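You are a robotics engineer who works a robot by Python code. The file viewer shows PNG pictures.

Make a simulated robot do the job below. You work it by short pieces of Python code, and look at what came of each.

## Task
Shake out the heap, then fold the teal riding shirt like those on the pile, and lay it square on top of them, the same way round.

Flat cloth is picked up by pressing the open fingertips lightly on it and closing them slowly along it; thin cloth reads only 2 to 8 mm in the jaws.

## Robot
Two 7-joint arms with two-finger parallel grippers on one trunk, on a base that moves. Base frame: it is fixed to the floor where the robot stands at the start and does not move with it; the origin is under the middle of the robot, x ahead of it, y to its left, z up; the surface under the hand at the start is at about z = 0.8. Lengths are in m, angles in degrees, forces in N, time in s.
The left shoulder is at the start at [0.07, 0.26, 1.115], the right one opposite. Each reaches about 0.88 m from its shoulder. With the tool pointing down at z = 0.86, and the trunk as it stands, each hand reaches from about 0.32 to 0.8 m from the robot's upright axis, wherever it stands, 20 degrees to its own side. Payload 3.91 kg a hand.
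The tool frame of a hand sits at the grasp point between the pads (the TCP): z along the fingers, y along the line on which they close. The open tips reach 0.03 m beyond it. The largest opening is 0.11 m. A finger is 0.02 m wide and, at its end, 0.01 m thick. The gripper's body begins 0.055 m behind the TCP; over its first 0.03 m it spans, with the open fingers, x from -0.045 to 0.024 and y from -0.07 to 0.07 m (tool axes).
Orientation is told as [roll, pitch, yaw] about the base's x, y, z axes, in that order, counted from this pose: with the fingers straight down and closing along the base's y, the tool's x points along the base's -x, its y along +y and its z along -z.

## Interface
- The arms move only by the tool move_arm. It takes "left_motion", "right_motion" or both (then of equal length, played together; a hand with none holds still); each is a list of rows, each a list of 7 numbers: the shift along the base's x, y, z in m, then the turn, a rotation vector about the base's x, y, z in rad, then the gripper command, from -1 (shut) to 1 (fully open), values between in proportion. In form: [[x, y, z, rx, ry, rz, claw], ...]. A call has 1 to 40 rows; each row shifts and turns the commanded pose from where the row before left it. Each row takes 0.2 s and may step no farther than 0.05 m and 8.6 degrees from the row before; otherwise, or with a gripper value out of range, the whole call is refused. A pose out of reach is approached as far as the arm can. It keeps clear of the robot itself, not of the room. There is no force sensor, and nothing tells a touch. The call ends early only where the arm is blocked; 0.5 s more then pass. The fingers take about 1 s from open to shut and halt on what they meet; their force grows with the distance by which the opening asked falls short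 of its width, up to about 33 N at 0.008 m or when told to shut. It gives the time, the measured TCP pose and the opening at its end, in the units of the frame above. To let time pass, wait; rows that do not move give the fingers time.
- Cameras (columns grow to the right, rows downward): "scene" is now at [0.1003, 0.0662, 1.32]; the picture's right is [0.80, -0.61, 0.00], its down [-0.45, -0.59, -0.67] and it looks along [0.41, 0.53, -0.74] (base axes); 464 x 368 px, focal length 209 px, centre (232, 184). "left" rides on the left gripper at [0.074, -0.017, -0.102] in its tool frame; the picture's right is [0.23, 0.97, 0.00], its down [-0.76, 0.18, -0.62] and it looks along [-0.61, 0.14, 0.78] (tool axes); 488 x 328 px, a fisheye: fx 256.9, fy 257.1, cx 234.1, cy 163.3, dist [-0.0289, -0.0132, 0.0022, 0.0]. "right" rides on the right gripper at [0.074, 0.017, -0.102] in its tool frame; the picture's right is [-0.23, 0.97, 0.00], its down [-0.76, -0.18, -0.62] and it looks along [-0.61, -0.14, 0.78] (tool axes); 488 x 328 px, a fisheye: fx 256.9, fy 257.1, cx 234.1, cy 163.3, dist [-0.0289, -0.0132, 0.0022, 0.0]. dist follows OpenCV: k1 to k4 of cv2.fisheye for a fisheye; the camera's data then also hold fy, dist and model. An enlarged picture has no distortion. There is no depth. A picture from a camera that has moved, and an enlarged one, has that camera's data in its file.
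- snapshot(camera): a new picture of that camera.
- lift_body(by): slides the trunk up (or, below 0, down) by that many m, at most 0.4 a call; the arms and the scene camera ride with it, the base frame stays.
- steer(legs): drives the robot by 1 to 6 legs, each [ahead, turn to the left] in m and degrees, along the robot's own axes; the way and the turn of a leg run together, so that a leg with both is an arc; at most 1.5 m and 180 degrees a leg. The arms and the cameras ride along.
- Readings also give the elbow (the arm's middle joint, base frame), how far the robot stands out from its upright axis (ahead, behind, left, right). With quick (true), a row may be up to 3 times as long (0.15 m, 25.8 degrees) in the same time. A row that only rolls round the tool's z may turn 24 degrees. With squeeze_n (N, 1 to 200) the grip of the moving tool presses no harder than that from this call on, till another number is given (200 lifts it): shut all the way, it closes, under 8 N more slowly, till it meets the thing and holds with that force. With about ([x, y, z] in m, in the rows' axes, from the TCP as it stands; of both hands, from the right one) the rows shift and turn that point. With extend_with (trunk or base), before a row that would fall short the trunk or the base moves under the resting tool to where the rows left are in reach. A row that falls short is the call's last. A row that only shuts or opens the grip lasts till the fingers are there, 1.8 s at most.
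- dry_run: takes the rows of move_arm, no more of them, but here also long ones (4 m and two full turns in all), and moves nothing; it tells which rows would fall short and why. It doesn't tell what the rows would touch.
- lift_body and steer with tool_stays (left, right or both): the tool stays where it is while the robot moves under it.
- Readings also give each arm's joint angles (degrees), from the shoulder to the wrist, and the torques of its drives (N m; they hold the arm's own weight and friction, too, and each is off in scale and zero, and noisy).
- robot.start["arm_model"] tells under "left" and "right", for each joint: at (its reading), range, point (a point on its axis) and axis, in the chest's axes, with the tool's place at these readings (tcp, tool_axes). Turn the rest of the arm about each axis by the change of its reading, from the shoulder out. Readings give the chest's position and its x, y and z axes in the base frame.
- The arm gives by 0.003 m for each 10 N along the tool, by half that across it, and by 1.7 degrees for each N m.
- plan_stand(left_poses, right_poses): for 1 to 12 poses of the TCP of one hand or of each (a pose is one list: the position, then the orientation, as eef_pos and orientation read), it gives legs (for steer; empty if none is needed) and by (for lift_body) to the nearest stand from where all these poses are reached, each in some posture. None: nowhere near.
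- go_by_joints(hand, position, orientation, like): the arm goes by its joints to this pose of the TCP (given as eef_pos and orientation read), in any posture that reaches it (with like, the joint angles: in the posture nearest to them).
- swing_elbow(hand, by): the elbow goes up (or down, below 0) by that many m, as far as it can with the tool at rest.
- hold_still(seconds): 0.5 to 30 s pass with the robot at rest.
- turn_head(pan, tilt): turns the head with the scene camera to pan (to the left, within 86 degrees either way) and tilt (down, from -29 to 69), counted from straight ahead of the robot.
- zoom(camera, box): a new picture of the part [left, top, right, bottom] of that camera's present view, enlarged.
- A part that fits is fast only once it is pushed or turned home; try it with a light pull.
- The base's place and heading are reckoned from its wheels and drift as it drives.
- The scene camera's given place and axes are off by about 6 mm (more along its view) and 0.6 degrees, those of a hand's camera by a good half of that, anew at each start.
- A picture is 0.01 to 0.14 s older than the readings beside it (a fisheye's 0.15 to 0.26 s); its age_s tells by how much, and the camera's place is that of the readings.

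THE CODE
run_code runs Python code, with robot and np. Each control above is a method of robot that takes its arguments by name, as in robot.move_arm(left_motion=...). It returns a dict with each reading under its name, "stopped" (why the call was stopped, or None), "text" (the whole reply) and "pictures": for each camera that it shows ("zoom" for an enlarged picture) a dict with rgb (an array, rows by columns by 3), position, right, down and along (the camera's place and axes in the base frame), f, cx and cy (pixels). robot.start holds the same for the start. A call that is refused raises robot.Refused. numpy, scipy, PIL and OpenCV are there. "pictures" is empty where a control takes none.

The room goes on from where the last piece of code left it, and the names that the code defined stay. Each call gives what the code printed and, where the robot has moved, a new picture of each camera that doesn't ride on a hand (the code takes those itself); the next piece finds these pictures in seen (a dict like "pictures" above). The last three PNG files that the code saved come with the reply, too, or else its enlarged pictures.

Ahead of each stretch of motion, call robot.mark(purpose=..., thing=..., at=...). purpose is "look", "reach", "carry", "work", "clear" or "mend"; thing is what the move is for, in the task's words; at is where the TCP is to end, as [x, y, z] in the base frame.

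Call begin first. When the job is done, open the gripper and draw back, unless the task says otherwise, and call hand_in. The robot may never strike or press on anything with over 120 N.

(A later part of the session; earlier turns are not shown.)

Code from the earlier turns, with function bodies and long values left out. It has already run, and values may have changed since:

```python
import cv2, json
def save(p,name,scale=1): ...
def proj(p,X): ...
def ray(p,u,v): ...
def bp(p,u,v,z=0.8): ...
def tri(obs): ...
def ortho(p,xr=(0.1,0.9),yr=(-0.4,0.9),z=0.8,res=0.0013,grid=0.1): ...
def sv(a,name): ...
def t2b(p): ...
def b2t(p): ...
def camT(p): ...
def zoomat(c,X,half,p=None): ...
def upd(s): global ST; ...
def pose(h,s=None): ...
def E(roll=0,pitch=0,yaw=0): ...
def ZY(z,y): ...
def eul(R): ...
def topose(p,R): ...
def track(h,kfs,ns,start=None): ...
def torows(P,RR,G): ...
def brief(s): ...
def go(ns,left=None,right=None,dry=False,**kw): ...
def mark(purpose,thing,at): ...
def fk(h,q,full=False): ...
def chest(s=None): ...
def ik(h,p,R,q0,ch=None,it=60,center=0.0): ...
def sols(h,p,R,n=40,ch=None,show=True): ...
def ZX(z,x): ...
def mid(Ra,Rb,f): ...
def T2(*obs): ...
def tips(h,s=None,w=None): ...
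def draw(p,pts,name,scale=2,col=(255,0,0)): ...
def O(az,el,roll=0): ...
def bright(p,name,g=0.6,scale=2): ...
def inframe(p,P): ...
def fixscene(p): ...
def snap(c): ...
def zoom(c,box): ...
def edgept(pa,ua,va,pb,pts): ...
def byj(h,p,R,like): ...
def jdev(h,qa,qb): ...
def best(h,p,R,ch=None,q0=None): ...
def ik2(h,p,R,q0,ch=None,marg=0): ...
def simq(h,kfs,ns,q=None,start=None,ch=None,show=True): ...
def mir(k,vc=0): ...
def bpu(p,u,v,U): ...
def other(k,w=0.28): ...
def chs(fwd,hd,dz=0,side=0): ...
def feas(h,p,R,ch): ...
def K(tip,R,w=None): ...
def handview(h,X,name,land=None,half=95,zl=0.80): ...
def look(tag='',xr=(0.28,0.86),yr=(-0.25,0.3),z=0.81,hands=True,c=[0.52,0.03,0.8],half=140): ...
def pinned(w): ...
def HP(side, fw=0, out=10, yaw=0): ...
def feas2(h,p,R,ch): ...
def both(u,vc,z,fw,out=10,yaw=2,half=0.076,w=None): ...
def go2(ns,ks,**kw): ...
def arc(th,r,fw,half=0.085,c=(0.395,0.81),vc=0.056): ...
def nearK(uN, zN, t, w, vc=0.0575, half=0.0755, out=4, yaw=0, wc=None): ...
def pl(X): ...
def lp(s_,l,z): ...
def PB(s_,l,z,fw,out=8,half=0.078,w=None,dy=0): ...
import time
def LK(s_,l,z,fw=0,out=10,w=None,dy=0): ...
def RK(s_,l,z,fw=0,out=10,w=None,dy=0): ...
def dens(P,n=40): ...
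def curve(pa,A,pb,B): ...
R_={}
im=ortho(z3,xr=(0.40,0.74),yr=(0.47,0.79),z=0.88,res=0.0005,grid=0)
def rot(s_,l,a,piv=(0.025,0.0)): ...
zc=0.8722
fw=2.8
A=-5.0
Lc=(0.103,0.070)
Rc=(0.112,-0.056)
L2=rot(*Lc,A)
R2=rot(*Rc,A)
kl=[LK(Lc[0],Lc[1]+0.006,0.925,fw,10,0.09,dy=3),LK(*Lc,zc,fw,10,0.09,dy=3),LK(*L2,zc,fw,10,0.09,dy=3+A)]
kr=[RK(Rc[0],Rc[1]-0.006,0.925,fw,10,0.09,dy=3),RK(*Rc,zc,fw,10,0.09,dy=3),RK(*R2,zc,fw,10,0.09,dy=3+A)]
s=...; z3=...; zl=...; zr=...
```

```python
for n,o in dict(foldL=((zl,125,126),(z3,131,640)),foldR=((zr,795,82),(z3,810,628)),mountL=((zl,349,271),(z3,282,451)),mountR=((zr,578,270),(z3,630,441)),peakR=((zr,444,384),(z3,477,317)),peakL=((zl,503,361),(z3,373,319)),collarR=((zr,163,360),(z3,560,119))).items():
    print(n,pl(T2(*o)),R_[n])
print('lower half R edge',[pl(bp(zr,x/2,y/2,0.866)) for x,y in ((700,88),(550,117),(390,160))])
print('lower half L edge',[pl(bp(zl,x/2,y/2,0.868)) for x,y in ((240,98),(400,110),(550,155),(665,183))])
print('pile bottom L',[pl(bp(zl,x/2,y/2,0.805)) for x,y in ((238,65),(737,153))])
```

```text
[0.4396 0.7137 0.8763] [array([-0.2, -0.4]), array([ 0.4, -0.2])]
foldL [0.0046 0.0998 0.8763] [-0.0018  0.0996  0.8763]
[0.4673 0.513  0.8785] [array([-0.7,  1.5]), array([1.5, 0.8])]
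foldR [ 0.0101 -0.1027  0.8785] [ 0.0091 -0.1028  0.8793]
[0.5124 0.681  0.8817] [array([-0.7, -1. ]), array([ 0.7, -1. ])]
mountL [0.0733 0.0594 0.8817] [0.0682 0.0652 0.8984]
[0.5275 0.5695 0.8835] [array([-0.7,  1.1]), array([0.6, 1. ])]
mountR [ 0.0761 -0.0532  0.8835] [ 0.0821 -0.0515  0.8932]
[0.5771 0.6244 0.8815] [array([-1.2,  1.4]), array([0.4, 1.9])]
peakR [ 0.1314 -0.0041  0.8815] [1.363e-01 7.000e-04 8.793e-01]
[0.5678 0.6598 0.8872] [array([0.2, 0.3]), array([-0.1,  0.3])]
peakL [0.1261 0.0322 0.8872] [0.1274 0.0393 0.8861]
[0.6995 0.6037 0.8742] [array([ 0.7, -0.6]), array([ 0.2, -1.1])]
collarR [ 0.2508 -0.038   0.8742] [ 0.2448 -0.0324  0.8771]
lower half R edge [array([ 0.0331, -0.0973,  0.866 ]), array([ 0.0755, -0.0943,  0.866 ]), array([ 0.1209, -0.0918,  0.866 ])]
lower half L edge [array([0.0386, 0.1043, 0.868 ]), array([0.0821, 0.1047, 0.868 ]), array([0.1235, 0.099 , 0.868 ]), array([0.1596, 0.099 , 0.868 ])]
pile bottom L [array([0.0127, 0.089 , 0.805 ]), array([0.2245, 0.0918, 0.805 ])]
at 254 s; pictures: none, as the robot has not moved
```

```python
A2=-8.0
L3=np.array(rot(*Lc,A2))+[-0.002,-0.004]; R3=np.array(rot(*Rc,A2))+[-0.002,-0.004]
kl=[LK(*L3,zc,fw,10,0.09,dy=3+A2)]; kr=[RK(*R3,zc,fw,10,0.09,dy=3+A2)]
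kl2=[LK(L3[0],L3[1]+0.004,0.915,fw,10,0.09,dy=3+A2),LK(0.03,0.165,1.03,0,10,0.11)]
kr2=[RK(R3[0],R3[1]-0.004,0.915,fw,10,0.09,dy=3+A2),RK(0.03,-0.165,1.03,0,10,0.11)]
s=go([4,3,6],left=kl+kl2,right=kr+kr2,dry=True)
if 'every row' in s['text']:
    s=go([4],left=kl,right=kr)
    mark('clear','folded teal riding shirt: hands clear',list(lp(0.03,0.17,1.06)))
    s=go([3,6],left=kl2,right=kr2)
    z3=zoomat('scene',lp(0.10,0.0,0.87),58); bright(z3,'a.png',0.8)
    zl=zoomat('left',lp(0.115,0.0,0.88),95); zr=zoomat('right',lp(0.115,0.0,0.88),95)
    bright(zl,'b.png',0.7); bright(zr,'c.png',0.7)
```

```text
left rows 13 max step 0.038 max turn 1.0
right rows 13 max step 0.035 max turn 1.0
every row is in reach
t=255.7 stopped=None
 left p=[0.5474 0.6866 0.9025] e=[  2.7 -10.1 -89.3] w=0.0891 q=[ 111   10 -116   95  -55   18   82] elb=[0.41 0.92 1.24]
 right p=[0.5537 0.55   0.903 ] e=[ -2.7 -10.2  91.7] w=0.0891 q=[ 113   16 -117  103  -55   14   94] elb=[0.48 0.29 1.25]
 chest [0.019 0.573 1.115] base [-0.1546, 0.5546, 24.6]
t=258.0 stopped=None
 left p=[0.4581 0.7845 1.0577] e=[  0.4 -10.  -84. ] w=0.1101 q=[ 132   29 -110  115  -64   34   89] elb=[0.3  1.03 1.34]
 right p=[0.4939 0.445  1.0555] e=[ 0.1 -9.4 96.2] w=0.1101 q=[ 134   32 -113  117  -64   34   89] elb=[0.39 0.18 1.34]
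 chest [0.02  0.572 1.114] base [-0.1546, 0.5546, 24.6]
at 258 s; pictures: scene, a.png, b.png, c.png
```

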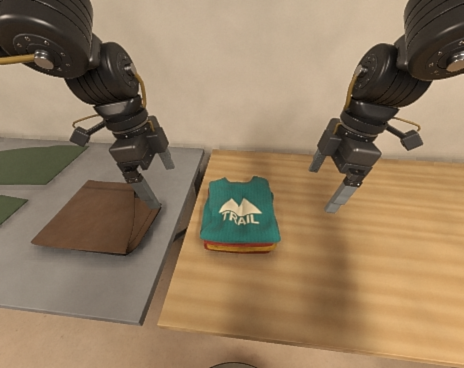

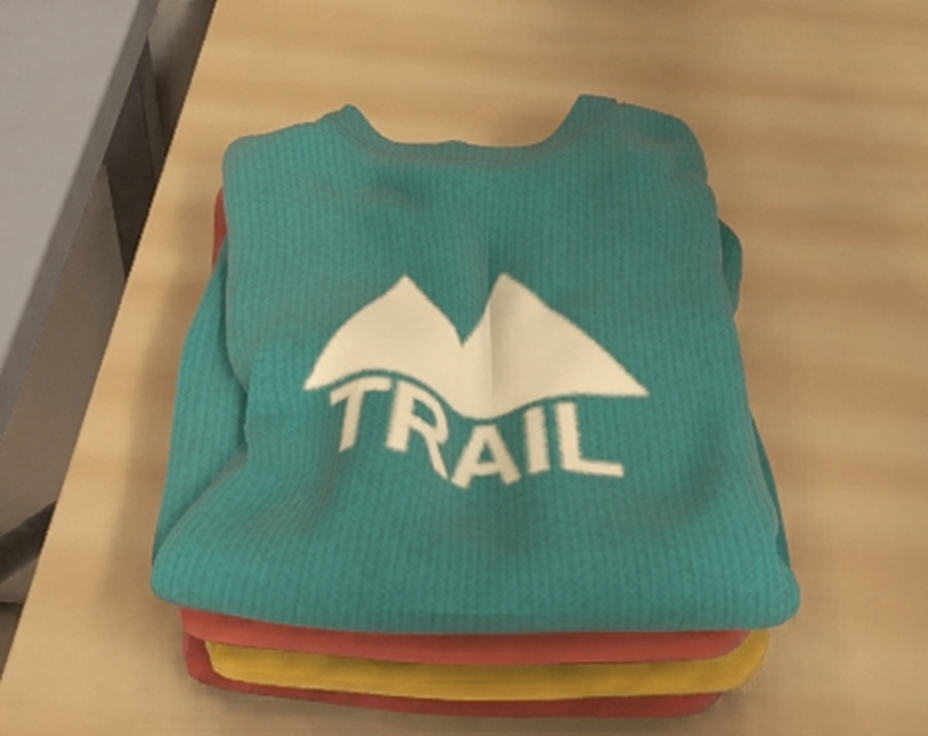

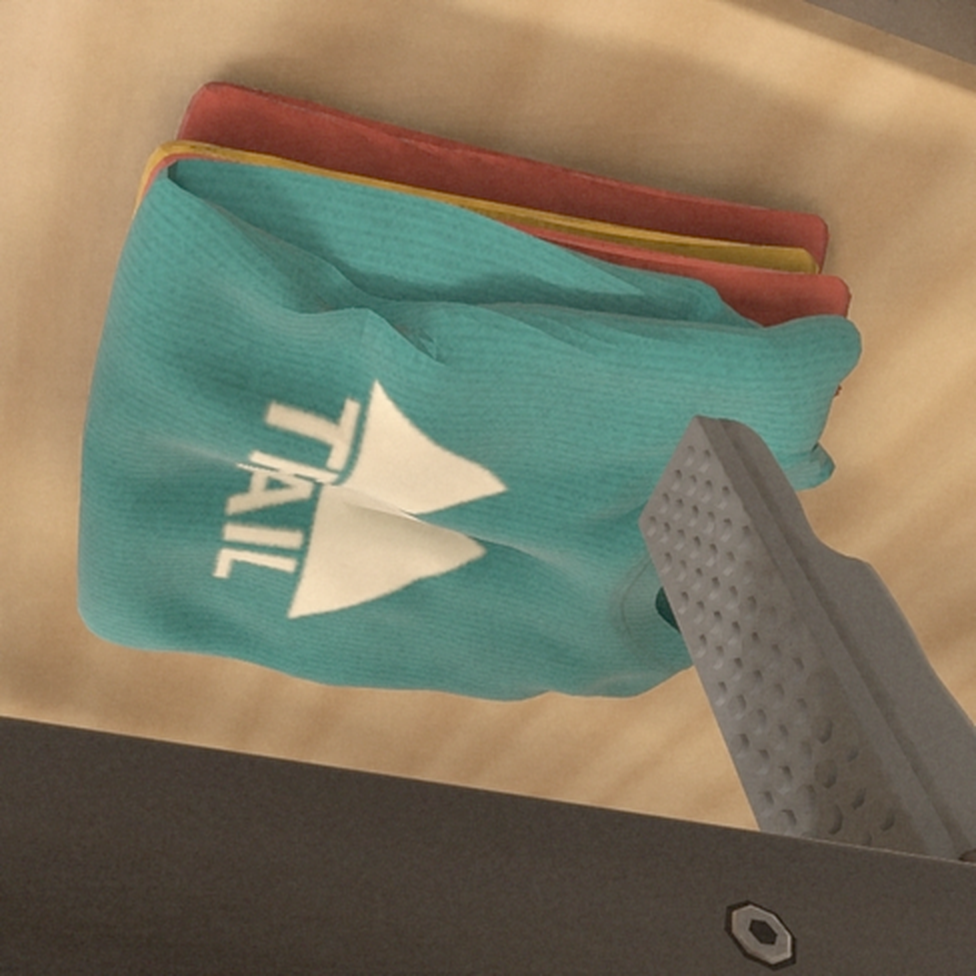

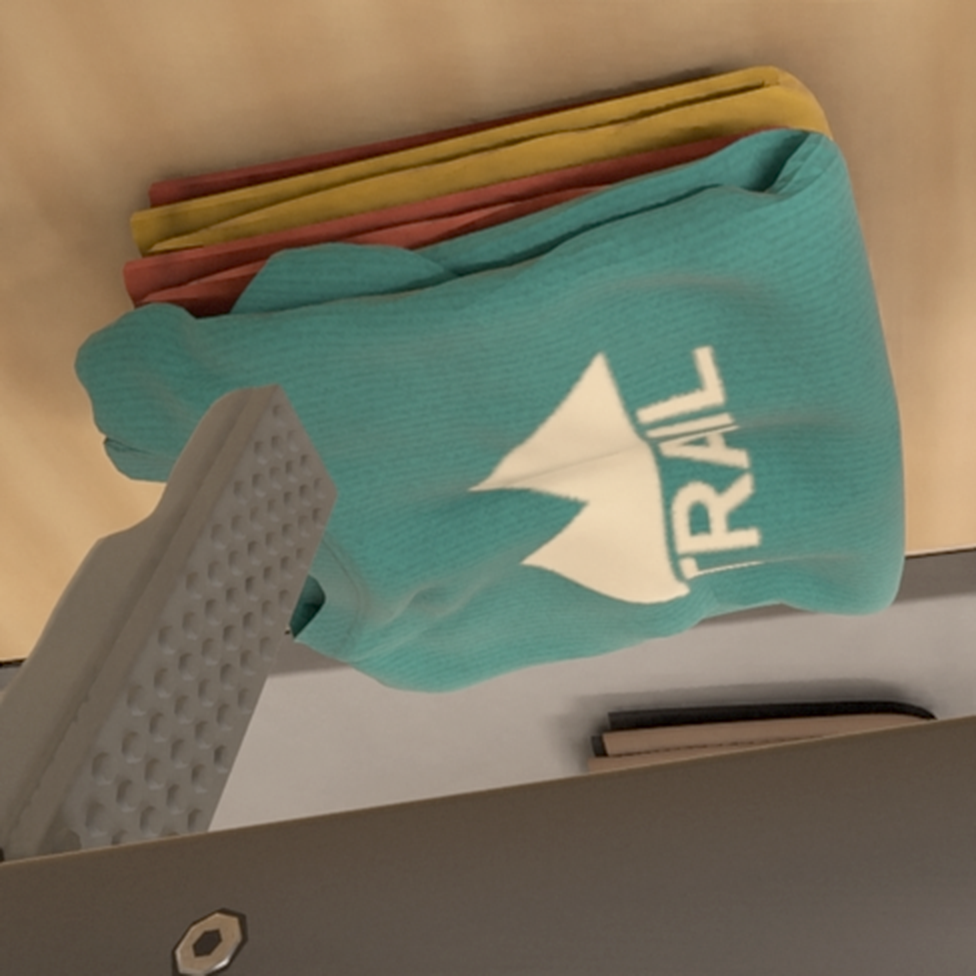

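```python
for n,o in dict(foldL=((zl,168,168),(z3,151,578)),foldR=((zr,815,134),(z3,800,598)),mountL=((zl,377,379),(z3,302,388)),mountR=((zr,602,351),(z3,650,395),(zl,289,618)),peakR=((zr,470,490),(z3,503,273),(zl,487,552)),peakL=((zr,521,563),(z3,405,273),(zl,508,490)),Tfoot=((zl,264,420),(z3,331,451)),Rfoot=((zl,250,452),(z3,385,449),(zr,760,545)),Lend=((zl,214,578),(z3,623,476),(zr,694,348)),collarL=((zr,297,641),(z3,349,104)),collarR=((zr,104,441),(z3,615,99)),shL=((zr,440,692),(z3,228,145)),shR=((zr,76,365),(z3,690,125))).items():
    print(n,pl(T2(*o)))
print('pile bottom L',[pl(bp(zl,x/2,y/2,0.805)) for x,y in ((207,83),(823,218))])
print('yellow R',[pl(bp(zr,x/2,y/2,0.822)) for x,y in ((772,67),(131,214))])
print('red top R',[pl(bp(zr,x/2,y/2,0.845)) for x,y in ((700,143),(124,265))])
im=ortho(z3,xr=(0.40,0.74),yr=(0.47,0.79),z=0.88,res=0.0005,grid=0)
for X in [(0.003,0.09),(0.003,-0.09),(0.211,-0.093),(0.2347,-0.05),(0.2343,0.054),(0.209,0.094)]:
    Y=lp(X[0],X[1],0); cv2.circle(im,(int((0.79-Y[1])/0.0005),int((0.74-Y[0])/0.0005)),5,(255,255,0),-1)
sv(im,'a.png')
time.sleep(1.0); z4=zoomat('scene',lp(0.10,0.0,0.87),58)
print('change',np.abs(cv2.GaussianBlur(z4['rgb'],(7,7),0).astype(int)-cv2.GaussianBlur(z3['rgb'],(7,7),0).astype(int)).max())
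```

```text
[0.4403 0.7131 0.879 ] [array([1.8, 2.7]), array([-1.6,  1.9])]
foldL [0.0052 0.0991 0.879 ]
[0.4601 0.5098 0.8766] [array([-2.3,  3.4]), array([2.3, 2.7])]
foldR [ 0.0025 -0.1051  0.8766]
[0.5127 0.6768 0.8916] [array([0.4, 0.7]), array([-0.3,  0.5])]
mountL [0.0732 0.0551 0.8916]
[0.5242 0.5599 0.8913] [array([-1.1,  1.3]), array([0.7, 1. ]), array([-0.3, -0.1])]
mountR [ 0.0718 -0.0623  0.8913]
[0.578  0.6146 0.887 ] [array([-1.3,  1. ]), array([-0.1,  1.3]), array([-0.4,  0.3])]
peakR [ 0.1313 -0.0139  0.887 ]
[0.5685 0.6491 0.8918] [array([-1.3,  1.4]), array([0.2, 1.9]), array([-0.1,  0.4])]
peakL [0.1256 0.0214 0.8918]
[0.4826 0.6604 0.9015] [array([-1.6, -2.3]), array([ 1.3, -2.3])]
Tfoot [0.0415 0.0421 0.9015]
[0.4845 0.6436 0.8995] [array([ 0.2, -0.2]), array([0.8, 1. ]), array([-0.4,  1. ])]
Rfoot [0.0415 0.0252 0.8995]
[0.4953 0.5668 0.8858] [array([ 2.6, -0.5]), array([ 1.7, -0.7]), array([3.5, 0.1])]
Lend [ 0.0438 -0.0523  0.8858]
[0.6633 0.6847 0.888 ] [array([-1. ,  1.3]), array([0.3, 1.4])]
collarL [0.2237 0.0465 0.888 ]
[0.6855 0.5782 0.8836] [array([-0.8,  0.9]), array([0.2, 0.8])]
collarR [ 0.2341 -0.0619  0.8836]
[0.6204 0.724  0.8945] [array([-3.7,  5.4]), array([1.5, 6.4])]
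shL [0.1855 0.0902 0.8945]
[0.6777 0.5478 0.8817] [array([ 1.1, -1.4]), array([-0.3, -1.3])]
shR [ 0.2231 -0.0912  0.8817]
pile bottom L [array([0.0097, 0.0878, 0.805 ]), array([0.2203, 0.0905, 0.805 ])]
yellow R [array([ 0.0085, -0.0996,  0.822 ]), array([ 0.2181, -0.102 ,  0.822 ])]
red top R [array([ 0.0329, -0.0938,  0.845 ]), array([ 0.2158, -0.0979,  0.845 ])]
change 2
at 258 s; pictures: a.png
```

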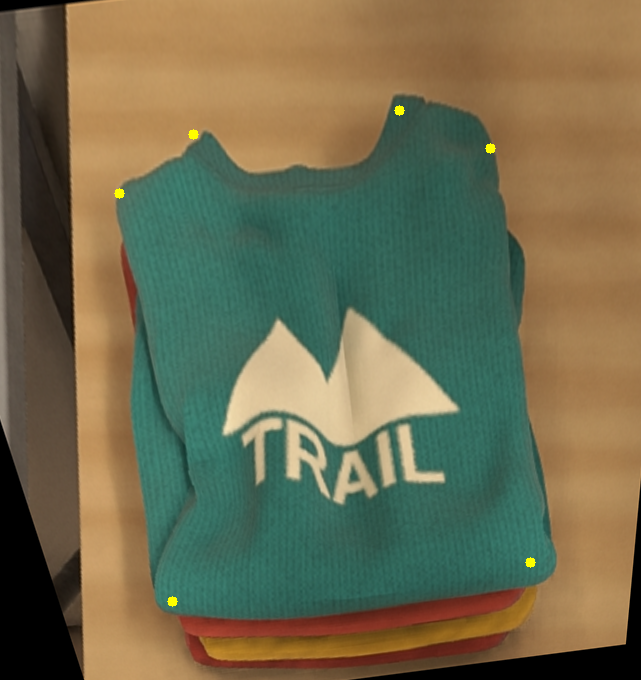

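Request:
hand_in()

```text
Handed in.
```

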